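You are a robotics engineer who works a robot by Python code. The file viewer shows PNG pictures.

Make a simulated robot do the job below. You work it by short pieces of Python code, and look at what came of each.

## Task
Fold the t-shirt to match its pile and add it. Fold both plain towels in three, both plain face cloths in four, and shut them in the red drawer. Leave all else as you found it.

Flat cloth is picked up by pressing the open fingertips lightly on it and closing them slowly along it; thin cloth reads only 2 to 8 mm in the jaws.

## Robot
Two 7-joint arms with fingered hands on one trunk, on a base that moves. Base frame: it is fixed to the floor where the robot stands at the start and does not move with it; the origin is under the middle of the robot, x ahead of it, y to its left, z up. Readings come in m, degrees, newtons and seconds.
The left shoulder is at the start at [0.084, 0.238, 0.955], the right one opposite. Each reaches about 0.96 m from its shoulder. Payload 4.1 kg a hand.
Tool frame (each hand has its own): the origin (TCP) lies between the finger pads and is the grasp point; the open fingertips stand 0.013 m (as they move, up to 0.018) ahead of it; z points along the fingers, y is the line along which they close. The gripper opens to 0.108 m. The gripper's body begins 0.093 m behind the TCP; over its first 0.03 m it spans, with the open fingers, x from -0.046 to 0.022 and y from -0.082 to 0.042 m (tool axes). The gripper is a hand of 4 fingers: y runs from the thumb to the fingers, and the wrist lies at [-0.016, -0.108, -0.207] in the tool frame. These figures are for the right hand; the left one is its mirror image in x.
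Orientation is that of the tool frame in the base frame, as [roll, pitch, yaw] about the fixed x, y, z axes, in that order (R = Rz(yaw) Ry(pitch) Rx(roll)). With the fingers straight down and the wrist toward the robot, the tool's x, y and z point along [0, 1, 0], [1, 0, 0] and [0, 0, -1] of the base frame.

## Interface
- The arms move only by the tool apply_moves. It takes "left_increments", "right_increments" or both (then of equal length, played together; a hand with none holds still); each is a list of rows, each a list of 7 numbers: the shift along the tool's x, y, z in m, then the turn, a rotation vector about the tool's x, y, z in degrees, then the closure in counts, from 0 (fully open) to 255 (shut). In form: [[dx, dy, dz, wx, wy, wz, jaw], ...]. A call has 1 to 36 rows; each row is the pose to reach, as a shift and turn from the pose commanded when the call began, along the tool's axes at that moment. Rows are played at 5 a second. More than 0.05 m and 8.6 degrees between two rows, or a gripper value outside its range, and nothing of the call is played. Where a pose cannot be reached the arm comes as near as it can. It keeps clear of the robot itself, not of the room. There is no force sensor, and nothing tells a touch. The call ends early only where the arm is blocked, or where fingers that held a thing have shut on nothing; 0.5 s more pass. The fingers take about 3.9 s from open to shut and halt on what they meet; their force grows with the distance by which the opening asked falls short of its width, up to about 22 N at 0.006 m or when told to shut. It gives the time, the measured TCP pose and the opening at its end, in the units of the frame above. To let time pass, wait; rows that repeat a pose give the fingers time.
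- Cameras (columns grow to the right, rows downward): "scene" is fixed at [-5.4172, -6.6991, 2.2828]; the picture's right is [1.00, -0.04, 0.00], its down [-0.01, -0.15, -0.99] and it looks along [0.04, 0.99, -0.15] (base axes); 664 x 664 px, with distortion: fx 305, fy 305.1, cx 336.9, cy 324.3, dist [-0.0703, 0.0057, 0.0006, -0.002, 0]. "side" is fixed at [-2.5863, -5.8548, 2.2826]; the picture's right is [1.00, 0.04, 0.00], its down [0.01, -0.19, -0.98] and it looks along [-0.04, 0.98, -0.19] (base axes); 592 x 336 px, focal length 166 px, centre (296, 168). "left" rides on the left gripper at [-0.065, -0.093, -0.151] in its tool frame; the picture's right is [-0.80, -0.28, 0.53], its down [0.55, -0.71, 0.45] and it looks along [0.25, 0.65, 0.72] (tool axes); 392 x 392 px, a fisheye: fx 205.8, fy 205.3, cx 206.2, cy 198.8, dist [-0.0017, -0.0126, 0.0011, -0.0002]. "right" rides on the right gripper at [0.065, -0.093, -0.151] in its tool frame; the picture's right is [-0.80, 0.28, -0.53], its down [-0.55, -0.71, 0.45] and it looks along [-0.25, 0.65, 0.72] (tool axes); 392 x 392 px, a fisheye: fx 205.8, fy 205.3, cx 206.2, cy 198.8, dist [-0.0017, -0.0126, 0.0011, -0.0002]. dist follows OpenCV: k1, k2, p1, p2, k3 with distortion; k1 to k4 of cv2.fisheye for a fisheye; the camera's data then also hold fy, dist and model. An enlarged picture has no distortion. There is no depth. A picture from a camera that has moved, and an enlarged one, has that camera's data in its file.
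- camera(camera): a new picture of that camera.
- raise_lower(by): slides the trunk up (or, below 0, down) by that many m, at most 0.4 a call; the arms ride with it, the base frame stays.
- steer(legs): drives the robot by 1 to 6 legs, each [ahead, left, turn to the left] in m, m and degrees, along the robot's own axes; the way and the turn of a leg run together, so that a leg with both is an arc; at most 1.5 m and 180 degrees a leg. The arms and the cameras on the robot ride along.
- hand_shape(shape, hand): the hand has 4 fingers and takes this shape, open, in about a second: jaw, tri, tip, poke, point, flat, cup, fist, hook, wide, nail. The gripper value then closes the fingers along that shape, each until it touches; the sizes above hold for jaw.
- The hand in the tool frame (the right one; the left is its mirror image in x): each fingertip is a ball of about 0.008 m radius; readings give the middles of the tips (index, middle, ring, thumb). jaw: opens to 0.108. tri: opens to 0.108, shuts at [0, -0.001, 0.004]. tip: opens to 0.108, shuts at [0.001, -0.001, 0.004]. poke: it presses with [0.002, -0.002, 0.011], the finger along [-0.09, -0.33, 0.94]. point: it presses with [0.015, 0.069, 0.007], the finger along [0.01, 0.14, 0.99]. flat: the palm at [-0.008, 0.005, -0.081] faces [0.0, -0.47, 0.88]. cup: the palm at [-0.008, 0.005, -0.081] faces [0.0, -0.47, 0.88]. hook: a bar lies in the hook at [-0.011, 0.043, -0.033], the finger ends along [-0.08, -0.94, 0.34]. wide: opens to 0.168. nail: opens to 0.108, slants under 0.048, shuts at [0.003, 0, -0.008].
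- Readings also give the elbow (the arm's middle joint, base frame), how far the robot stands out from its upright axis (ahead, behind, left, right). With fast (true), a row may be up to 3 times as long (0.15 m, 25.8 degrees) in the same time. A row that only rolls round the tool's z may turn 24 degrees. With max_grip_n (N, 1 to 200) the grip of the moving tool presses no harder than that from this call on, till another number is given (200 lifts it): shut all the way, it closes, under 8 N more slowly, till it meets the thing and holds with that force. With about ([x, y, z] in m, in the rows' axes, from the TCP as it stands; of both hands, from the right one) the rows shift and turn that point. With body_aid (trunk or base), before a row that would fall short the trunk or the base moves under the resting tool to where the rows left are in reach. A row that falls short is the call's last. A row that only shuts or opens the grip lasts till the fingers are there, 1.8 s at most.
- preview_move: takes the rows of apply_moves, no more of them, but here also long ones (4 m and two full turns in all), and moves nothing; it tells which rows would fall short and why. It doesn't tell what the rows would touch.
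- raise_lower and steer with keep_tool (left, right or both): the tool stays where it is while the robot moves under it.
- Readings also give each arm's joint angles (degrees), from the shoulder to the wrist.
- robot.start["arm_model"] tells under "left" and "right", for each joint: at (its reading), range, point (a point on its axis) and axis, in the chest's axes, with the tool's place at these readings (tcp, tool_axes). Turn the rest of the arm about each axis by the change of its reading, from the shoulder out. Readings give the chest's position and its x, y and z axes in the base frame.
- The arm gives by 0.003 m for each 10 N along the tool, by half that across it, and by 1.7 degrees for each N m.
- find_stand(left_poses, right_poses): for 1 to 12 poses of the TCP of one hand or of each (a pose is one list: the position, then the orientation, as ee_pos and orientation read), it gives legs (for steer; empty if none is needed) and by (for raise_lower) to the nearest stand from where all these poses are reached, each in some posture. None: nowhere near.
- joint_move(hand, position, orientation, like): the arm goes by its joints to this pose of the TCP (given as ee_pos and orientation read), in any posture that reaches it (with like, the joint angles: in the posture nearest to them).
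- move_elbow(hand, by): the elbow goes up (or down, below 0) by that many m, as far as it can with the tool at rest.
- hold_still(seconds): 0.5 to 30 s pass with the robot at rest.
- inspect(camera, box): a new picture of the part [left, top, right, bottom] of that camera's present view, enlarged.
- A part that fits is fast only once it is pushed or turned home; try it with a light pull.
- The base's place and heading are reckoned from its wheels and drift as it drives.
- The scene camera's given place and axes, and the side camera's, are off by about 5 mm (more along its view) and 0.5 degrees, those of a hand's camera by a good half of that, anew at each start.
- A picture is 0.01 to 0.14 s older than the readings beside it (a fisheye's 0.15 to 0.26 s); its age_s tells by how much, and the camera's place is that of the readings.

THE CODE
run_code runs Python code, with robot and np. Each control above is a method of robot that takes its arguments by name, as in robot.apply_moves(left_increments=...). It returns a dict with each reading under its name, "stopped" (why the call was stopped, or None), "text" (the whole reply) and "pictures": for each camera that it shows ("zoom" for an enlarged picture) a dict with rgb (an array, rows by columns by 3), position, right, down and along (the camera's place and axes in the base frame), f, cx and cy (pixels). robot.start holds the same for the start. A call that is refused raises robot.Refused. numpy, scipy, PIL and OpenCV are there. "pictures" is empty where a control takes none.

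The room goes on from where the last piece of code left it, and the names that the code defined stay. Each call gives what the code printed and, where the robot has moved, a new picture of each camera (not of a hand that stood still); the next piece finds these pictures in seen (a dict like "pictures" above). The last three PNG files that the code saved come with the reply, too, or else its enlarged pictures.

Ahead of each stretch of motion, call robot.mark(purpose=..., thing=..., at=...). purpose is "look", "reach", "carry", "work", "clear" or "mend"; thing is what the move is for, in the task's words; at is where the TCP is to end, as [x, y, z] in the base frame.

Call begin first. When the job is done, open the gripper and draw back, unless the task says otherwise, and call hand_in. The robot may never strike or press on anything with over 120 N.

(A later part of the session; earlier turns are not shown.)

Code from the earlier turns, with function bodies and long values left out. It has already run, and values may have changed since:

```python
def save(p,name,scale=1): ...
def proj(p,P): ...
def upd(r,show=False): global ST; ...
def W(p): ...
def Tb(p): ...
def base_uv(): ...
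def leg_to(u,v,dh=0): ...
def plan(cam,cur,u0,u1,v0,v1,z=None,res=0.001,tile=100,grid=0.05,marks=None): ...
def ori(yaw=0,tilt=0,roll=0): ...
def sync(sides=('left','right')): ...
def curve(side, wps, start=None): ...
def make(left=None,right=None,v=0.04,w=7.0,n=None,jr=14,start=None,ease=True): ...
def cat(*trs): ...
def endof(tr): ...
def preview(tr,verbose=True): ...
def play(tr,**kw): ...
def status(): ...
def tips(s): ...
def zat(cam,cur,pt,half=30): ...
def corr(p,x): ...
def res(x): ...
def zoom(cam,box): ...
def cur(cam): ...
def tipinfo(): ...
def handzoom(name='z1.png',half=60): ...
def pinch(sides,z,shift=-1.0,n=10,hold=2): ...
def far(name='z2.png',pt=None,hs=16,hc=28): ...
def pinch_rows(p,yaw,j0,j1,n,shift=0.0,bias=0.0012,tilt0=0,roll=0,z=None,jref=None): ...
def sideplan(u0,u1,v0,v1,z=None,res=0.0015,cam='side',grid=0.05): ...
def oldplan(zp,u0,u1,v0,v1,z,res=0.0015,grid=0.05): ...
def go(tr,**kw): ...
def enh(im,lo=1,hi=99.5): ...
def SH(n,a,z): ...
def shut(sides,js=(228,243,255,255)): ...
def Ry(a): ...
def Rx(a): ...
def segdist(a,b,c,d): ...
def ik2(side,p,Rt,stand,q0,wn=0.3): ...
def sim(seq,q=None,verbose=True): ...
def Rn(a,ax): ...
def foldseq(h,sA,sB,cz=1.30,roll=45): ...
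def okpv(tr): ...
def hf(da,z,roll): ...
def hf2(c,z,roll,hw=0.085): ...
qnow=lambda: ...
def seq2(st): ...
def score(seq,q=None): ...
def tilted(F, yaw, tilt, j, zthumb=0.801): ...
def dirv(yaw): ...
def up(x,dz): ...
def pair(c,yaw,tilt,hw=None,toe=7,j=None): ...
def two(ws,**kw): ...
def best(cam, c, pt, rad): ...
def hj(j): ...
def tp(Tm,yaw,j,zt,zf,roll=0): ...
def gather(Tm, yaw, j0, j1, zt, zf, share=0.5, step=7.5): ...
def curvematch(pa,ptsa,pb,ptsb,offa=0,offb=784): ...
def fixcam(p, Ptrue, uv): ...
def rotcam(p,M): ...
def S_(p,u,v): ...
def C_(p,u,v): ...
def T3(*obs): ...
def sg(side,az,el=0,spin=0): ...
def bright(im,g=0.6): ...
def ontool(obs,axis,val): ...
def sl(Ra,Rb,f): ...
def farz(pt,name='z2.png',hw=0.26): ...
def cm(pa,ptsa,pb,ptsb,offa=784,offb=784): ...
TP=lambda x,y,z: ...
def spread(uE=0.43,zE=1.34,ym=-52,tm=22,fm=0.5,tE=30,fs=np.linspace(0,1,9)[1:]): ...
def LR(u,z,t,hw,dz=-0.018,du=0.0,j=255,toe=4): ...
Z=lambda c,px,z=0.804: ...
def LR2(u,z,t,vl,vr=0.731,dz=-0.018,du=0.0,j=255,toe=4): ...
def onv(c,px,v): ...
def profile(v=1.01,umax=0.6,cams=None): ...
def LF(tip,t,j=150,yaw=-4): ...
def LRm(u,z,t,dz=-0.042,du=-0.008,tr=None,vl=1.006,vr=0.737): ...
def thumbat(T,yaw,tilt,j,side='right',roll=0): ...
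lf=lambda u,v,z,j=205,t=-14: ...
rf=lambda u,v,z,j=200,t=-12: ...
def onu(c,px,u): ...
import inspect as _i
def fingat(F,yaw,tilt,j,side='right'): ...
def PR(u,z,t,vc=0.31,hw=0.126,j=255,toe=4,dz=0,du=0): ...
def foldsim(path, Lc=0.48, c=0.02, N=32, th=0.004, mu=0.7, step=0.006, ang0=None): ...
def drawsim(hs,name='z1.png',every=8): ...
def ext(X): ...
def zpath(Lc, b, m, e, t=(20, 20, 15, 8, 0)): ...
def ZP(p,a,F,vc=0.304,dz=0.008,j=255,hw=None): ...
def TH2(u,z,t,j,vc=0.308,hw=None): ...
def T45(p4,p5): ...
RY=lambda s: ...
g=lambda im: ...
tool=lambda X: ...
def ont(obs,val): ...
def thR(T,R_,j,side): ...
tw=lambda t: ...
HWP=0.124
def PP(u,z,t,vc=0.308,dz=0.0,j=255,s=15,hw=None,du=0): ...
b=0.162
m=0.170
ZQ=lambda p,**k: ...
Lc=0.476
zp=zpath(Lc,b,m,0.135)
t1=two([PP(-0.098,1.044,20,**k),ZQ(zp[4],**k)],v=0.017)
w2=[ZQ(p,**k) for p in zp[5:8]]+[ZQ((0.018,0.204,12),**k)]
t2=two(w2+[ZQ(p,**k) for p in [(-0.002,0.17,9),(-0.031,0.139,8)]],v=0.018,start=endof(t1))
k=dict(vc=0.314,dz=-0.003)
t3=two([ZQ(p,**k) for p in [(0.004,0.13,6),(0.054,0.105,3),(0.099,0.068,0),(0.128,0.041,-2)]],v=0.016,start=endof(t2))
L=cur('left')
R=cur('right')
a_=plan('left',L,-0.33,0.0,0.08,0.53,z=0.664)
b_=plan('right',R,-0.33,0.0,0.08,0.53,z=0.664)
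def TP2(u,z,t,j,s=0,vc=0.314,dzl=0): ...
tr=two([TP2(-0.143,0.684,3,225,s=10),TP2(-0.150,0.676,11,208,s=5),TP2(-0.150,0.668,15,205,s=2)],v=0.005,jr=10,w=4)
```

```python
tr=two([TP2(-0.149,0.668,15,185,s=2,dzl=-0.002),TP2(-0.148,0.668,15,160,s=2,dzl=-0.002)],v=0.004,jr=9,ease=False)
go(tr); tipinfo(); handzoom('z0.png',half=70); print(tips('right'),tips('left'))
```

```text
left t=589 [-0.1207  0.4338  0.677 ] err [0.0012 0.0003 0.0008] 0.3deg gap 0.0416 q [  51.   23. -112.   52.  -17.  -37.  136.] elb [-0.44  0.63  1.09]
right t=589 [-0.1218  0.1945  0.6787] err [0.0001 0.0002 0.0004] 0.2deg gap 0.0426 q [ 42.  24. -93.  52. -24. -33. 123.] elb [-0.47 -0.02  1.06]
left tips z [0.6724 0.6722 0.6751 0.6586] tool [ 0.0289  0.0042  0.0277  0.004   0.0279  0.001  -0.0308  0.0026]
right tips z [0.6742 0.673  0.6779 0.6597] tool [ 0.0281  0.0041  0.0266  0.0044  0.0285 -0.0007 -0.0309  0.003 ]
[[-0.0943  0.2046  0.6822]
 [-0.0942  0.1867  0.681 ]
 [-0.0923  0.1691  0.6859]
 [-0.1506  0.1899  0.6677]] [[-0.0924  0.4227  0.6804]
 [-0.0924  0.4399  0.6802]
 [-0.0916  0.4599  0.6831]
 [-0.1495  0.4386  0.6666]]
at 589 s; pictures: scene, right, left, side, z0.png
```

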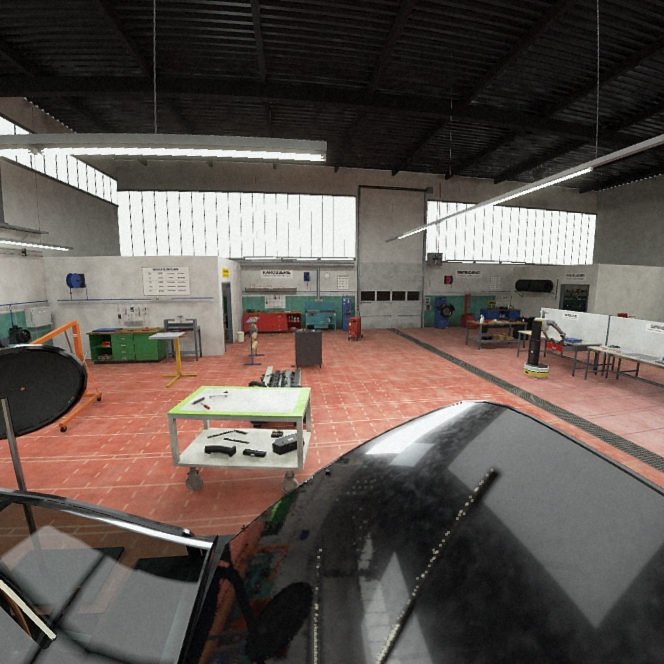

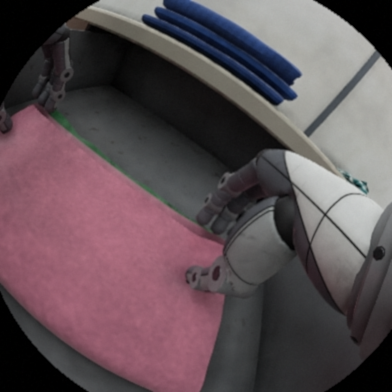

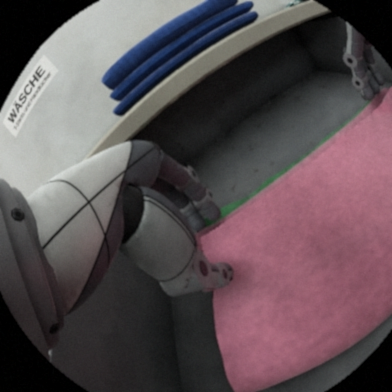

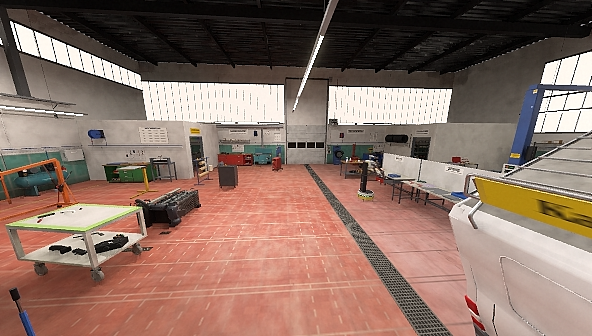

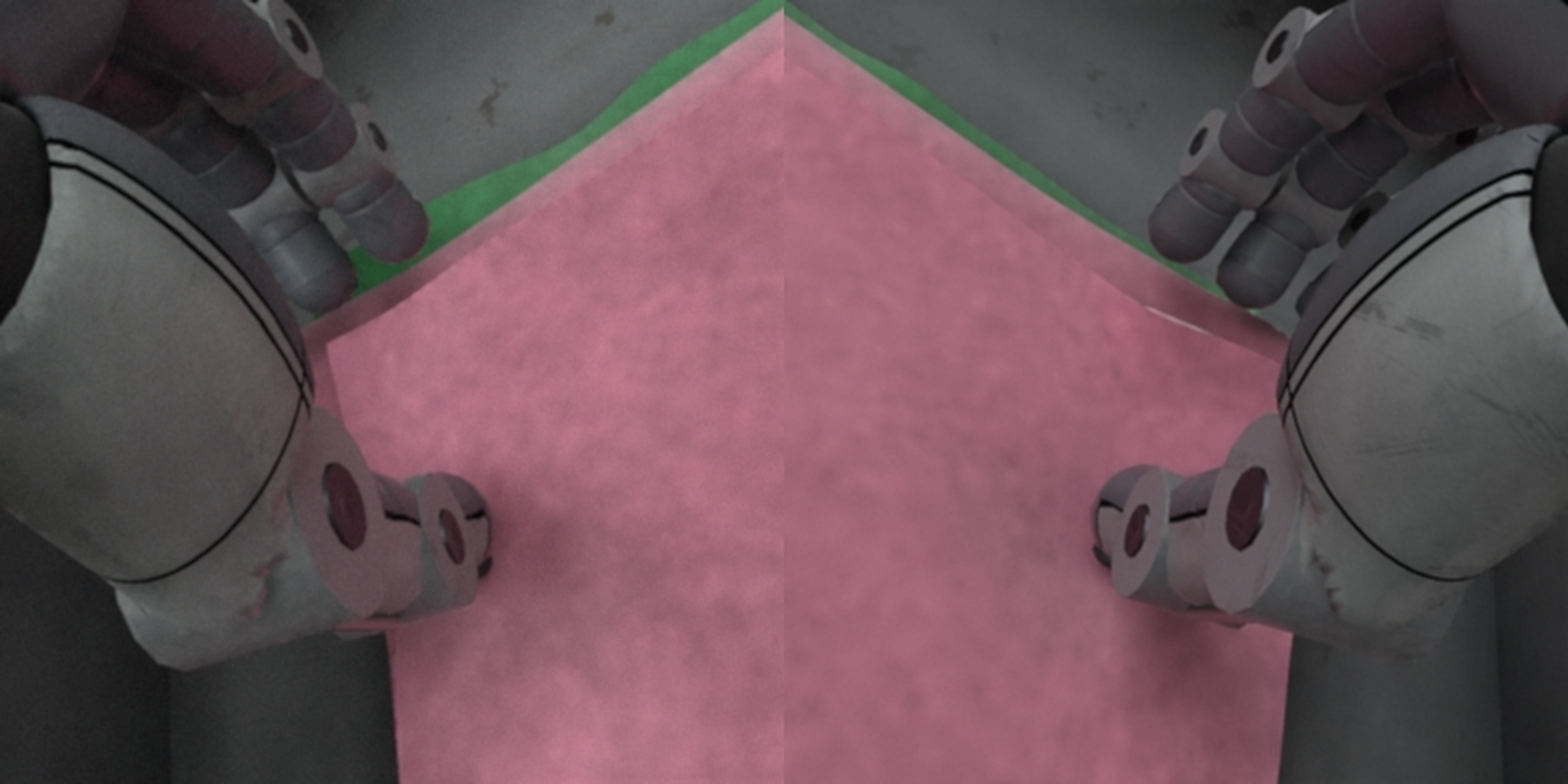

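```python
robot.mark(purpose='clear',thing='pink towel',at=[float(x) for x in W((-0.22,0.314,1.0))])
tr=two([PR(-0.123,0.72,15,0.314,0.121,j=160),PR(-0.15,0.86,16,0.314,0.125,j=160),PR(-0.235,0.99,22,0.314,0.13,j=160)],v=0.04)
go(tr)
L=cur('left'); R=cur('right')
a_=plan('left',L,-0.30,0.0,0.10,0.52,z=0.665); b_=plan('right',R,-0.30,0.0,0.10,0.52,z=0.665)
save(bright(np.hstack([a_,b_])),'z1.png',1.8)
def FP(u,z,t,vc,hw,s=0,j=255,toe=4):
    return ((np.array([u,vc+hw,z]),ori(-toe,t)@RY(-s),j),(np.array([u,vc-hw,z]),ori(toe,t)@RY(s),j))
for bu,ch in ((-0.50,1.325),(-0.50,1.25),(-0.54,1.22)):
    print(bu,ch); s2=(bu,1.68,0,ch)
    sim([(s2,*FP(0.35,0.81,30,1.68,0.125)),(s2,*FP(-0.01,0.805,55,1.68,0.125)),(s2,*FP(0.12,0.92,25,1.68,0.125)),(s2,*FP(0.24,0.83,-8,1.68,0.125)),(s2,*FP(-0.01,0.805,55,1.68,0.053,20)),(s2,*FP(0.24,0.83,-8,1.68,0.053,20))],q=qnow())
```

```text
left t=592 [-0.2341  0.4451  0.9904] err [0.0009 0.0011 0.0004] 0.2deg gap 0.0413 q [  72.   54. -113.  128.   -7.  -78.  122.] elb [-0.42  0.78  1.29]
right t=592 [-0.235   0.1839  0.9902] err [-0.     -0.0001  0.0002] 0.1deg gap 0.0387 q [ 56.  54. -94. 127.  -8. -79. 106.] elb [-0.46 -0.17  1.22]
-0.5 1.325
 L e0.000 [  61   19 -115   35  -26  -29  152] elb[-0.08  1.96  1.14] R e0.000 [  58   20 -106   34  -30  -28  146] elb[-0.09  1.39  1.13] d=0.25
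 L e0.000 [  34   34 -113   86  -60  -96  137] elb[-0.21  2.09  1.05] R e0.000 [  30   35 -106   85  -65  -91  134] elb[-0.23  1.26  1.04] d=0.26
 L e0.000 [  55   48 -100  111  -16  -71  115] elb[-0.13  2.14  1.19] R e0.000 [ 51  48 -95 111 -16 -71 110] elb[-0.14  1.22  1.17] d=0.25
 L e0.000 [ 63  32 -91  73  44 -46  73] elb[-0.07  2.03  1.19] R e0.000 [ 60  32 -86  73  42 -49  70] elb[-0.08  1.32  1.18] d=0.25
 L e0.000 [ 15  33 -78  80 -95 -60 149] elb[-0.31  2.1   1.  ] R e0.000 [ 17  33 -80  80 -94 -61 149] elb[-0.3   1.26  1.  ] d=0.16
 L e0.000 [ 53  28 -74  70  47 -39  67] elb[-0.1   2.02  1.14] R e0.000 [ 54  28 -76  70  47 -39  69] elb[-0.09  1.34  1.14] d=0.15
-0.5 1.25
 L e0.000 [  64   30 -105   56  -17  -36  132] elb[-0.07  2.02  1.11] R e0.000 [ 57  29 -89  55 -20 -35 118] elb[-0.09  1.34  1.07] d=0.25
 L e0.000 [  35   40 -107  101  -63  -95  126] elb[-0.21  2.12  1.  ] R e0.000 [ 24  41 -92 100 -71 -84 121] elb[-0.27  1.22  0.97] d=0.26
 L e0.000 [ 56  52 -92 121  -9 -75 106] elb[-0.13  2.16  1.14] R e0.000 [ 47  50 -80 121 -10 -75  95] elb[-0.16  1.2   1.09] d=0.25
 L e0.000 [ 65  37 -84  83  46 -56  70] elb[-0.07  2.06  1.14] R e0.000 [ 58  35 -72  82  42 -62  63] elb[-0.08  1.3   1.1 ] d=0.25
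 L e0.000 [ 25  40 -90  96 -80 -68 138] elb[-0.26  2.13  0.97] R e0.000 [ 14  38 -74  96 -89 -55 136] elb[-0.32  1.23  0.94] d=0.16
 L e0.000 [ 57  33 -71  80  48 -48  70] elb[-0.09  2.05  1.09] R e0.000 [ 54  31 -65  80  47 -51  66] elb[-0.09  1.32  1.07] d=0.15
-0.54 1.22
 L e0.000 [  66   27 -103   48  -14  -29  129] elb[-0.1   1.99  1.09] R e0.000 [ 60  26 -87  47 -16 -29 114] elb[-0.11  1.36  1.06] d=0.25
 L e0.000 [  37   43 -102  103  -60  -90  124] elb[-0.24  2.13  0.99] R e0.000 [ 27  42 -89 103 -67 -80 119] elb[-0.29  1.22  0.96] d=0.26
 L e0.000 [ 59  52 -88 118  -3 -71 102] elb[-0.16  2.15  1.13] R e0.000 [ 51  50 -77 118  -4 -72  93] elb[-0.18  1.21  1.08] d=0.25
 L e0.000 [ 67  35 -80  75  52 -56  62] elb[-0.1   2.04  1.13] R e0.000 [ 62  32 -71  74  47 -62  57] elb[-0.11  1.33  1.09] d=0.25
 L e0.000 [ 23  40 -79  98 -80 -59 135] elb[-0.31  2.13  0.94] R e0.000 [ 18  39 -72  97 -83 -53 134] elb[-0.33  1.23  0.92] d=0.16
 L e0.000 [ 59  29 -64  72  54 -51  60] elb[-0.11  2.02  1.07] R e0.000 [ 58  28 -61  72  52 -52  59] elb[-0.12  1.34  1.06] d=0.15
at 592 s; pictures: scene, right, left, side, z1.png
```

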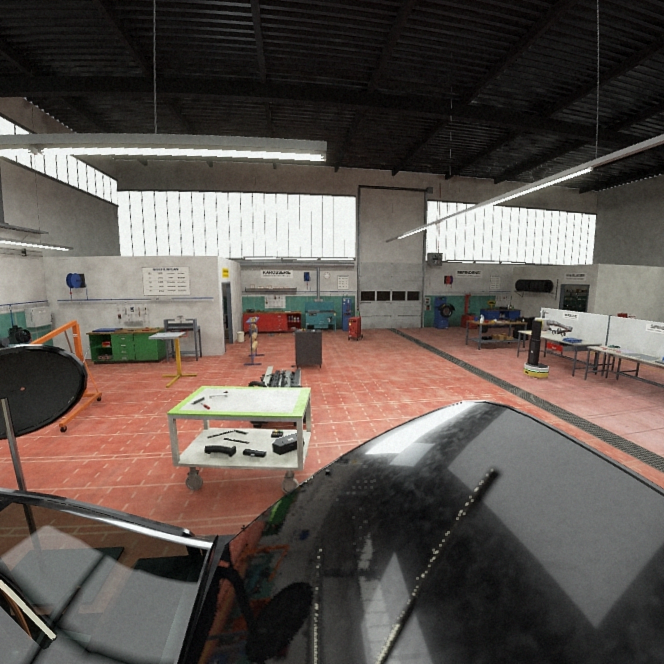

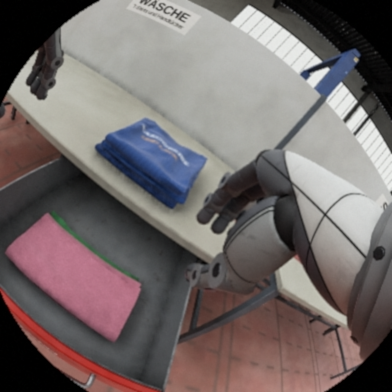

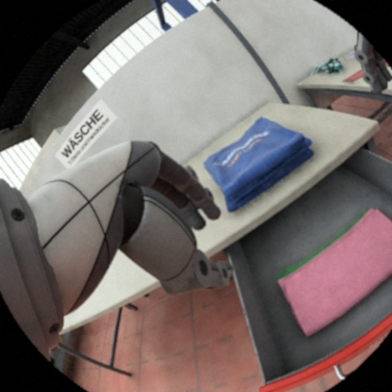

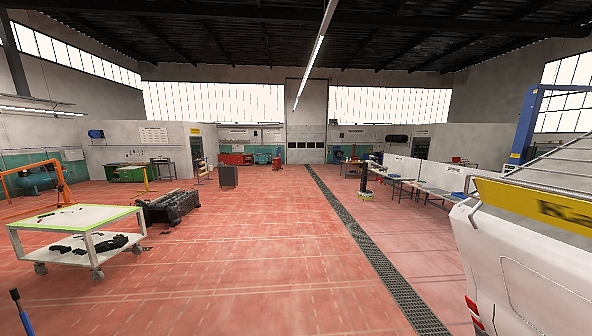

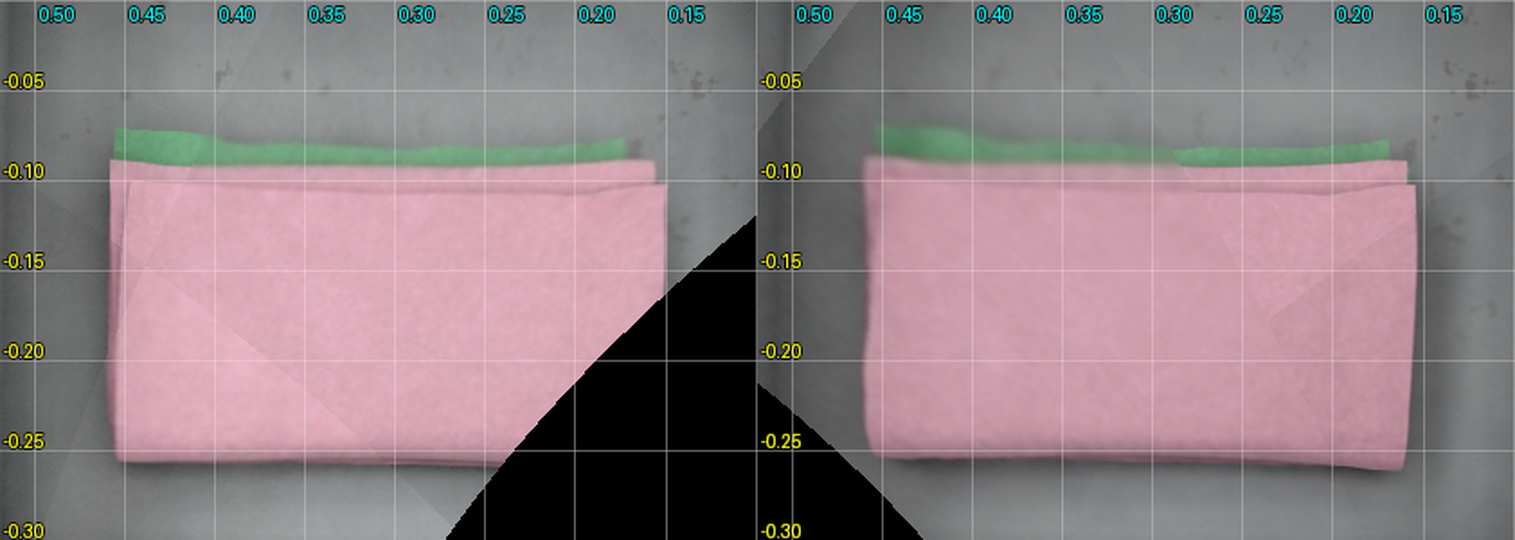

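```python
robot.mark(purpose='reach',thing='yellow face cloth',at=[float(x) for x in W((0.09,1.665,0.99))])
l1=leg_to(-0.49,1.665); print(l1)
r=upd(robot.steer(legs=[l1])); sync(); print(r['stopped'],base_uv()); status()
L=cur('left'); R=cur('right')
a_=plan('left',L,-0.05,0.68,1.45,1.95,z=0.802); b_=plan('right',R,-0.05,0.68,1.45,1.95,z=0.802)
save(np.hstack([a_,b_]),'z1.png',1.5)
```

```text
[0.32786407364272807, 1.3520194086867157, -0.2000000000000003]
None (np.float64(-0.47490813296958334), np.float64(1.6220964414113435), np.float64(-0.5999999999999996))
left t=599 [0.1062 1.7483 0.99  ] err [0. 0. 0.] 0.0deg gap 0.0413 q [  72.   54. -113.  128.   -7.  -78.  122.] elb [-0.07  2.08  1.29]
right t=599 [0.1013 1.4873 0.9904] err [0. 0. 0.] 0.0deg gap 0.0387 q [ 56.  54. -94. 127.  -8. -79. 106.] elb [-0.13  1.13  1.22]
at 599 s; pictures: scene, right, left, side, z1.png
```

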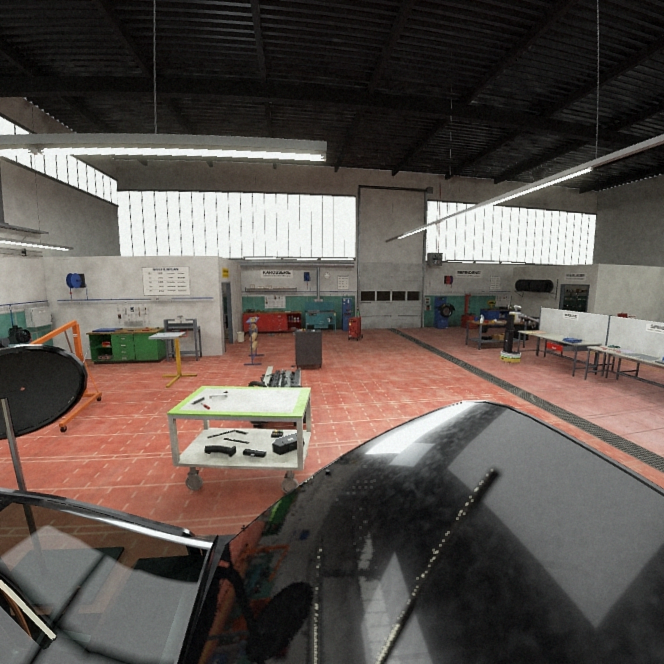

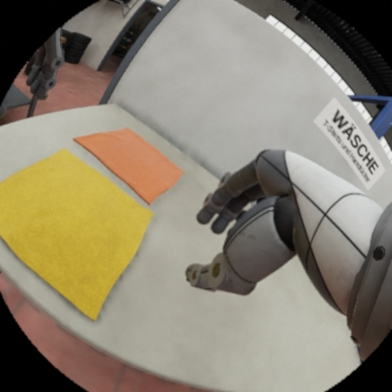

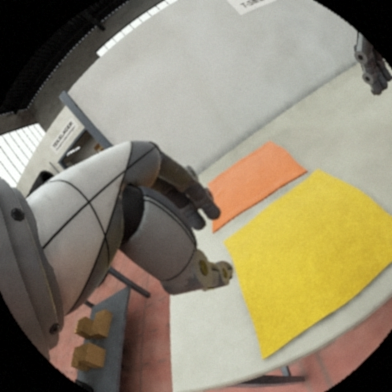

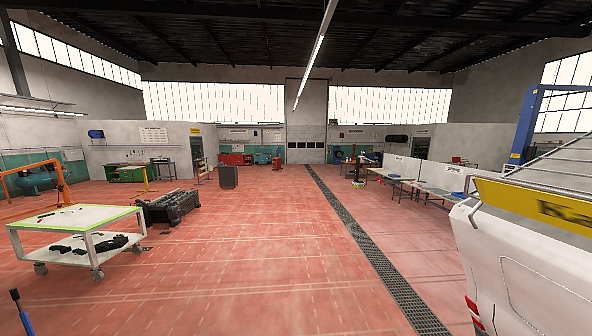

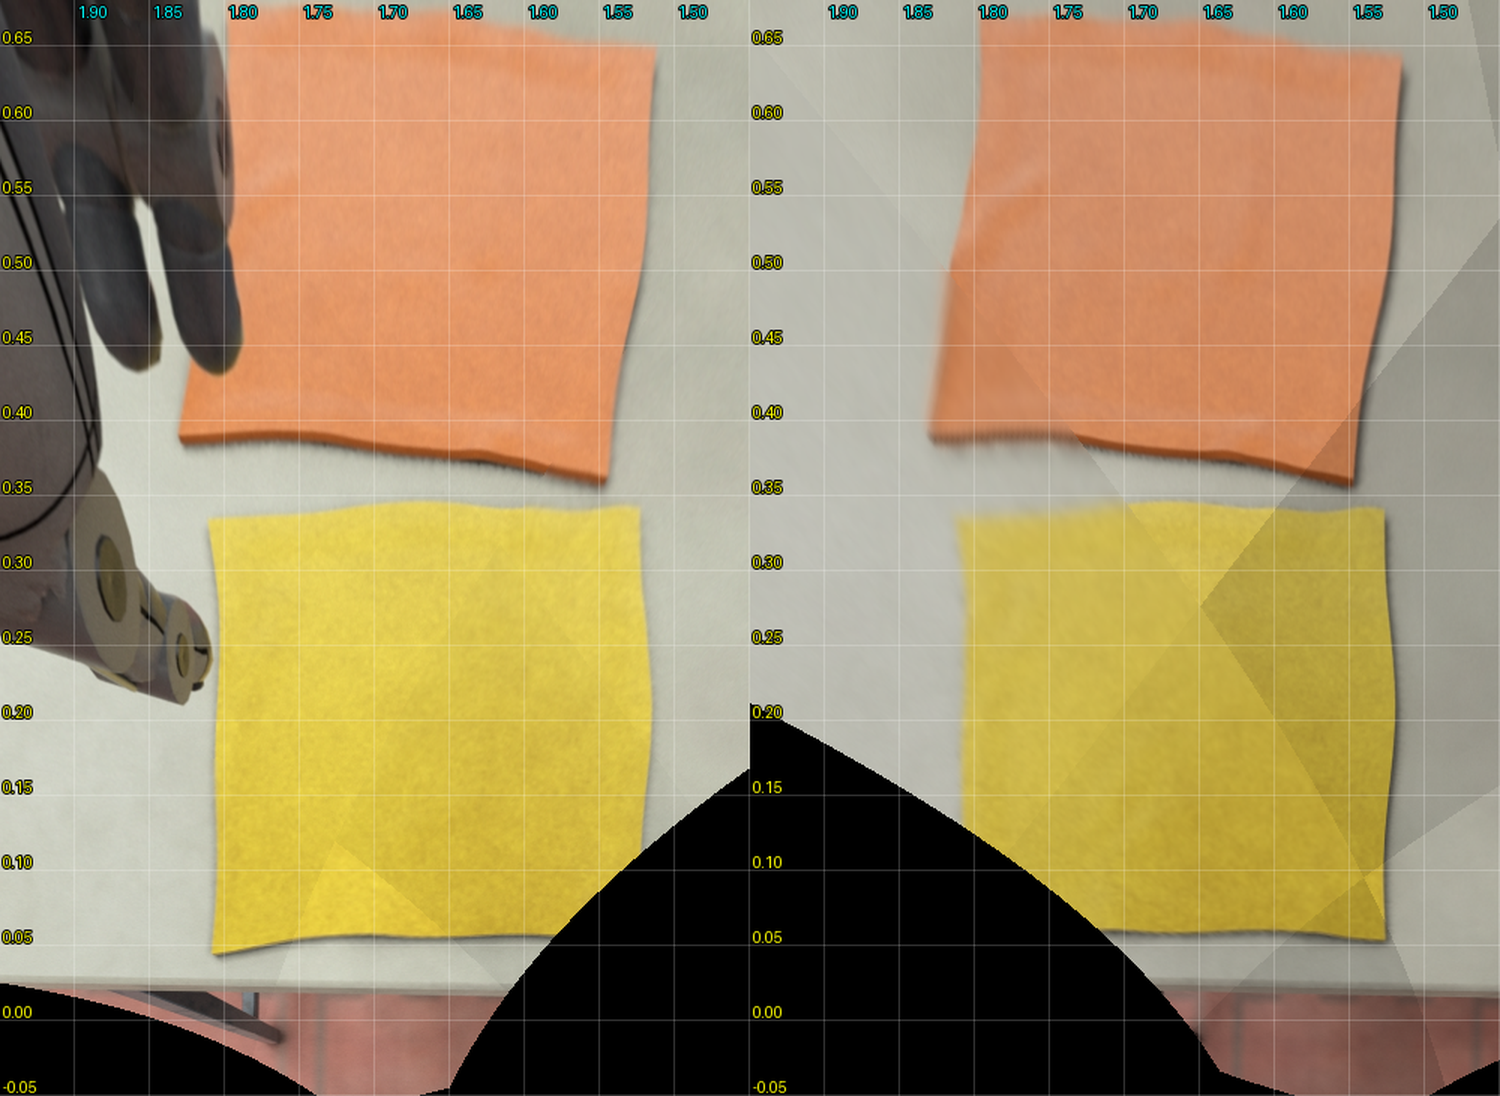

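```python
a_=plan('left',L,0.0,0.09,1.68,1.86,z=0.80,res=0.00025,grid=0.01); b_=plan('right',R,0.0,0.09,1.46,1.64,z=0.80,res=0.00025,grid=0.01)
save(np.hstack([a_,b_]),'z1.png')
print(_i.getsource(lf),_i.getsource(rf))
zl=zat('left',L,(0.37,1.6,0.8),half=20); save(zl['rgb'],'z2.png',2)
```

```text
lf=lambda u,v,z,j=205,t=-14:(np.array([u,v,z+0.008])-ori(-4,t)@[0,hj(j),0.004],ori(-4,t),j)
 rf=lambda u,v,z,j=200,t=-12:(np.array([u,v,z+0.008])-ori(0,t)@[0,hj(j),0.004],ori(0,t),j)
at 599 s; pictures: z1.png, z2.png
```

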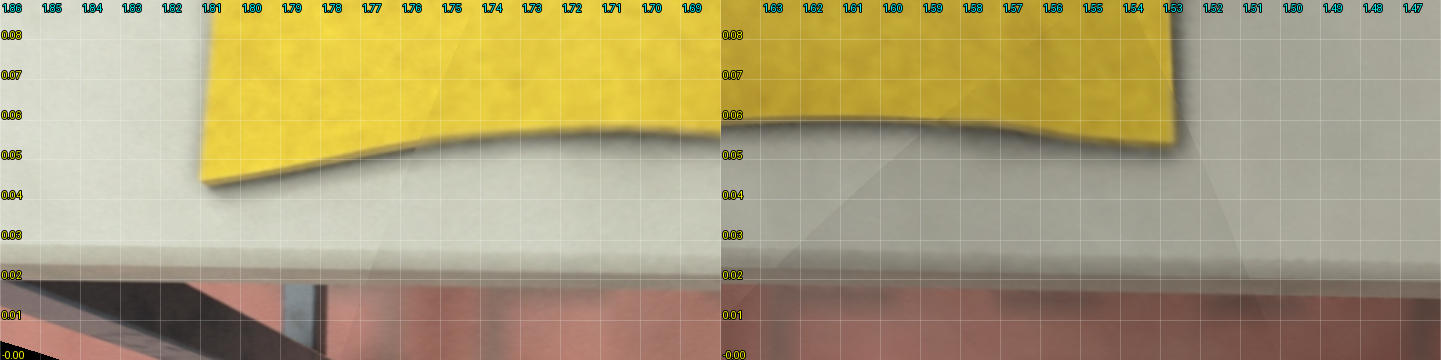

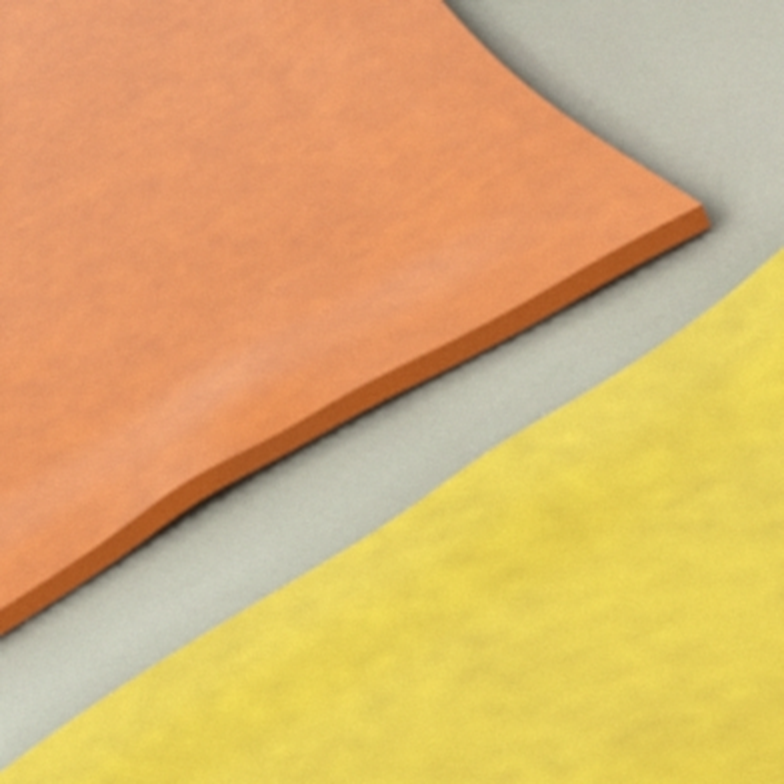

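```python
def fgR(F,R_,j): return (np.array(F)-R_@[0,hj(j),0.004],R_,j)
def OO(t,s=0,toe=3,yaw=0): return ori(yaw-toe,t)@RY(-s),ori(yaw+toe,t)@RY(s)
def FG(Fl,Fr,z,t,j,s=0,yaw=0):
    Rl,Rr=OO(t,s,yaw=yaw); return fgR((Fl[0],Fl[1],z),Rl,j),fgR((Fr[0],Fr[1],z),Rr,j)
EDG=lambda v:0.0208+(v-1.545)*0.008
vl,vr=1.790,1.545
robot.mark(purpose='reach',thing='yellow face cloth',at=[float(x) for x in W((0.015,1.667,0.81))])
t1=two([FG((0.085,1.78),(0.088,1.53),0.90,26,125),FG((0.069,vl),(0.074,vr),0.826,28,110)],v=0.035)
t2=two([FG((0.068,vl),(0.074,vr),0.8106,28,110)],v=0.005,start=endof(t1))
t3=two([FG((0.048,vl),(0.050,vr),0.8104,41,136),FG((0.029,vl),(0.027,vr),0.8104,54,165)],v=0.008,w=3.5,start=endof(t2))
go(cat(cat(t1,t2),t3)); tipinfo(); handzoom(half=70)
```

```text
left t=604 [0.0103 1.7892 0.7912] err [ 0.0004 -0.0018  0.0003] 0.1deg gap 0.0377 q [  34.   38. -115.   85.  -59.  -96.  141.] elb [-0.19  2.05  1.06]
right t=604 [0.0082 1.5423 0.7912] err [ 0.0003 -0.0017  0.0003] 0.2deg gap 0.0393 q [  32.   28. -109.   81.  -60.  -94.  133.] elb [-0.21  1.25  1.02]
left tips z [0.8025 0.8032 0.8055 0.7597] tool [ 0.0271  0.0044  0.0277  0.004   0.0277  0.0002 -0.0268  0.0031]
right tips z [0.8029 0.8029 0.8043 0.7601] tool [ 0.027   0.0037  0.0271  0.0037  0.0269  0.0009 -0.0267  0.0026]
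at 604 s; pictures: scene, right, left, side, z1.png
```

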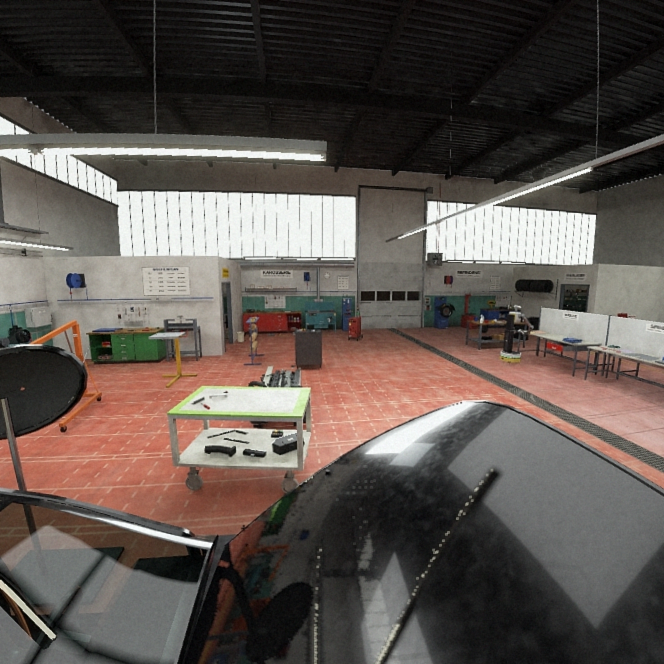

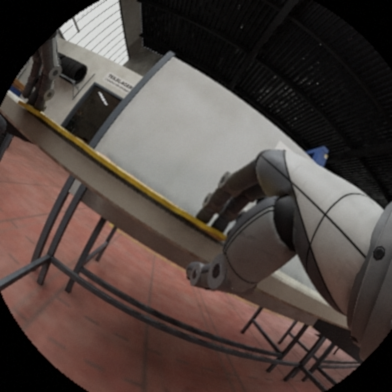

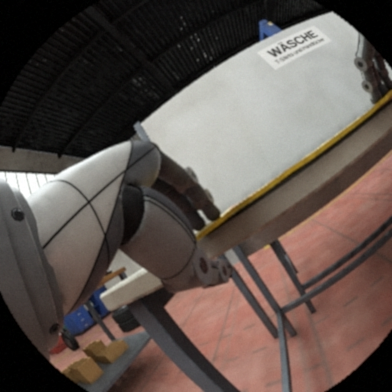

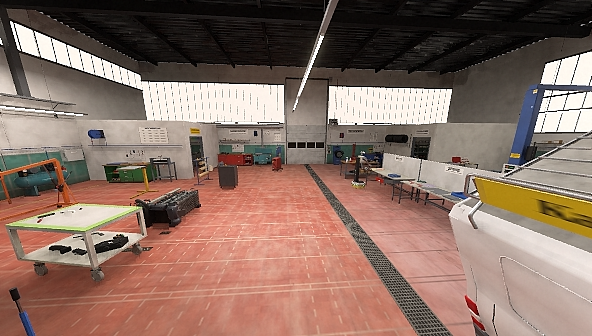

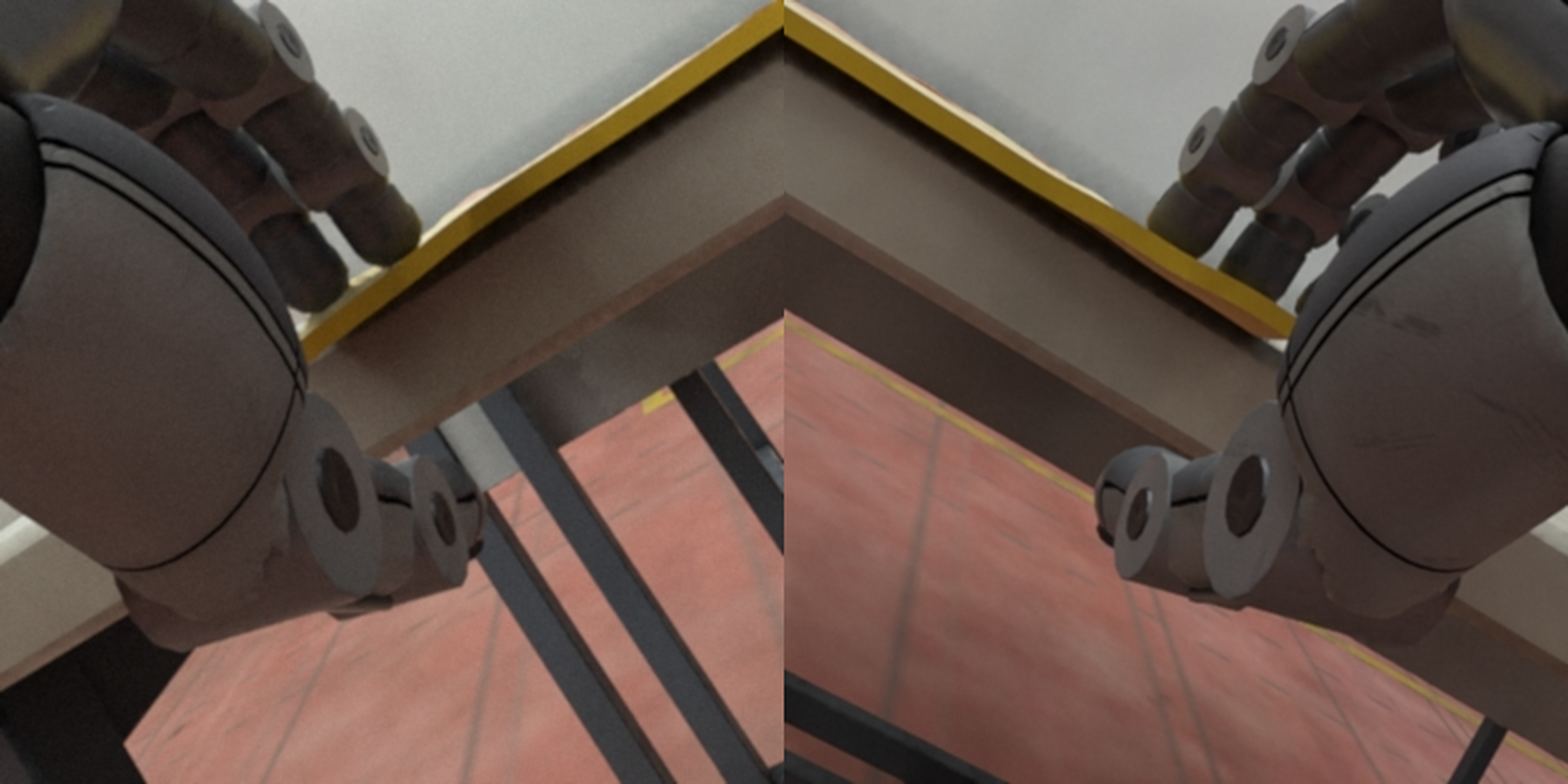

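```python
L=cur('left'); R=cur('right')
zl=zat('left',L,(0.015,1.53,0.803),half=20); zr=zat('right',R,(0.015,1.805,0.803),half=20)
save(bright(np.hstack([zl['rgb'],zr['rgb']]),0.7),'z1.png',2); cs,cc=farz((0.05,1.66,0.80),hw=0.2)
for zz,pts in ((zl,[(0.0,1.526,0.804),(0.02,1.526,0.804)]),(zr,[(0.0,1.808,0.804),(0.02,1.808,0.804)])): print([proj(zz,W(p))[0]*2 for p in pts])
```

```text
[array([828.9905, 225.6259]), array([611.5184, 366.0366])]
[array([240.113 , 605.0924]), array([334.1931, 663.3483])]
at 604 s; pictures: z1.png, z2.png
```

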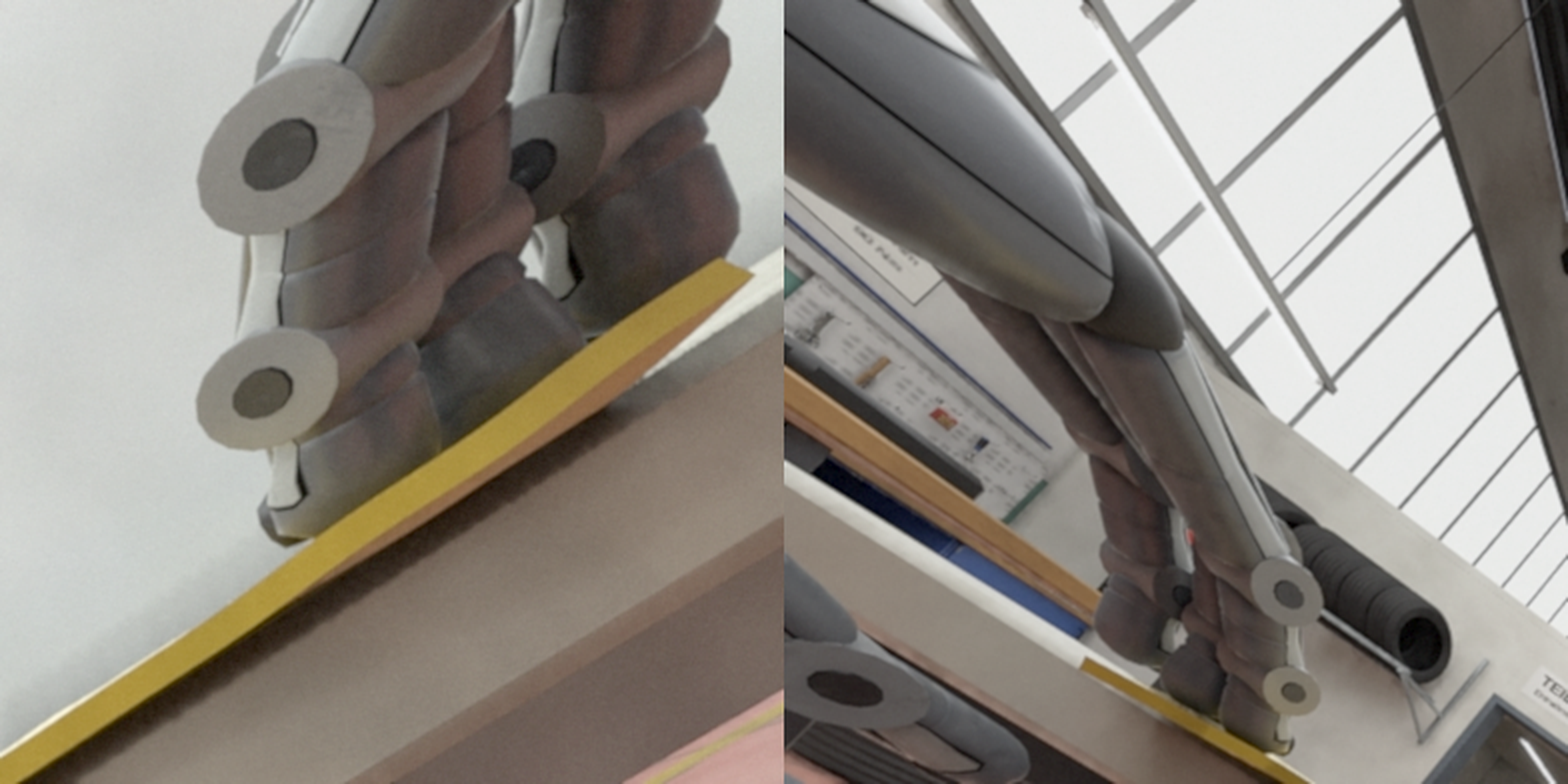

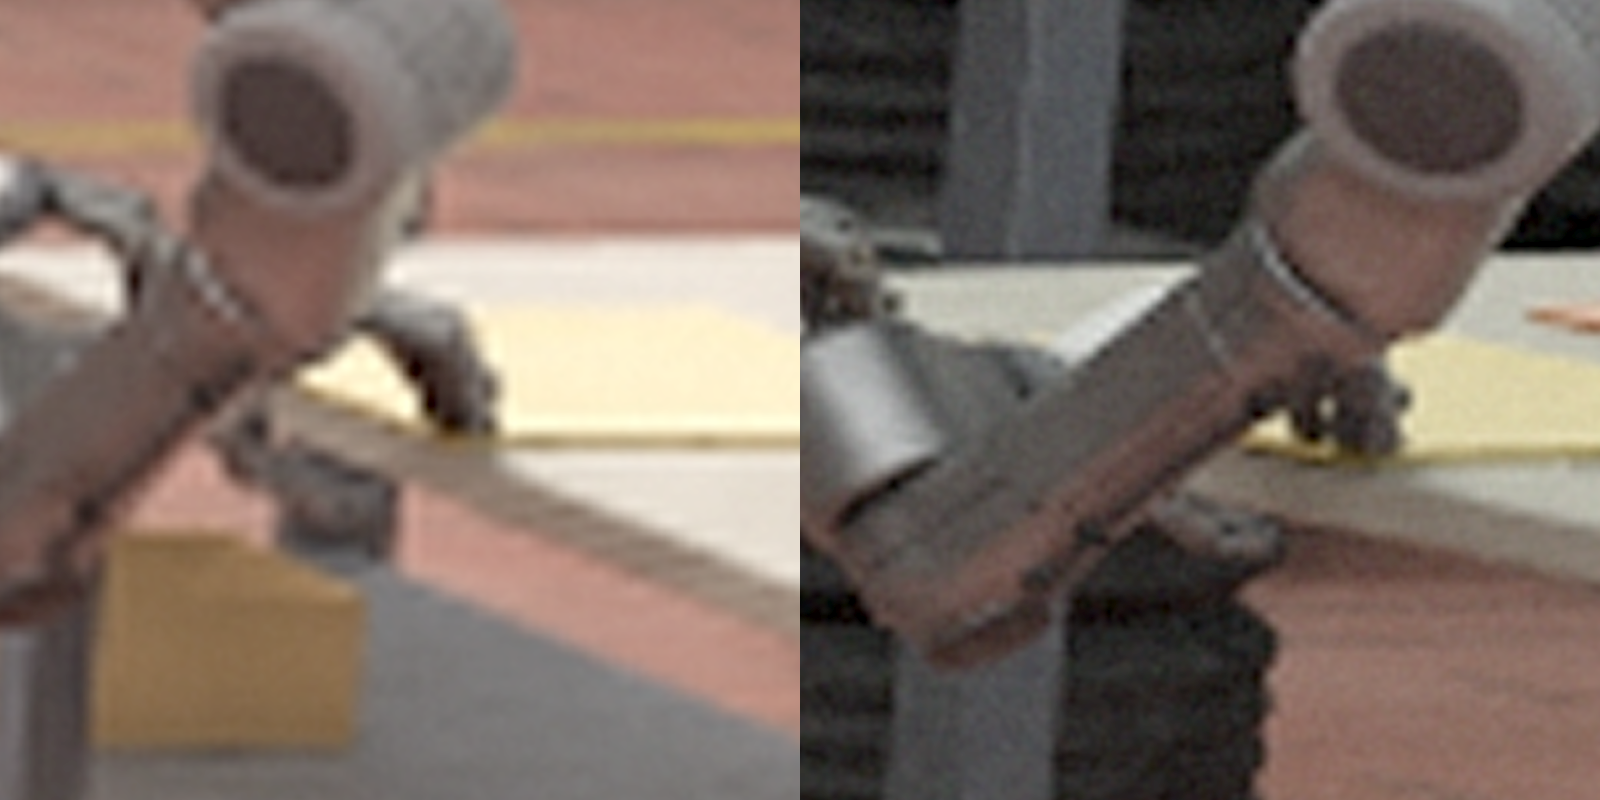

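```python
t1=two([FG((0.034,vl),(0.030,vr),0.816,51,163),FG((0.043,vl),(0.036,vr),0.815,49,162),FG((0.044,vl),(0.036,vr),0.8098,49,162)],v=0.006)
t2=two([FG((0.029,vl),(0.027,vr),0.8096,52,168)],v=0.005,start=endof(t1))
go(cat(t1,t2)); tipinfo()
L=cur('left'); R=cur('right')
zl=zat('left',L,(0.015,1.53,0.803),half=20); zr=zat('right',R,(0.015,1.805,0.803),half=20)
save(bright(np.hstack([zl['rgb'],zr['rgb']]),0.7),'z1.png',2)
for zz,pts in ((zl,[(0.0,1.525,0.804),(0.02,1.525,0.804)]),(zr,[(0.0,1.807,0.804),(0.02,1.807,0.804)])): print([proj(zz,W(p))[0]*2 for p in pts])
```

```text
left t=606 [0.0106 1.7891 0.7917] err [ 0.0009 -0.0019  0.0005] 0.3deg gap 0.0367 q [  34.   38. -114.   87.  -59.  -95.  140.] elb [-0.19  2.06  1.06]
right t=606 [0.0081 1.5425 0.7912] err [ 0.0005 -0.0015 -0.    ] 0.2deg gap 0.0387 q [  32.   28. -108.   83.  -59.  -93.  132.] elb [-0.21  1.24  1.03]
left tips z [0.8027 0.8026 0.8043 0.7606] tool [ 0.027   0.0038  0.0271  0.0042  0.0259  0.     -0.0268  0.0031]
right tips z [0.8023 0.8024 0.8036 0.7605] tool [ 0.027   0.0037  0.0273  0.0037  0.0265  0.0006 -0.0267  0.0026]
[array([833.8097, 227.9801]), array([612.376 , 365.9738])]
[array([244.2567, 606.7506]), array([339.2804, 663.1268])]
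at 606 s; pictures: scene, side, z1.png
```

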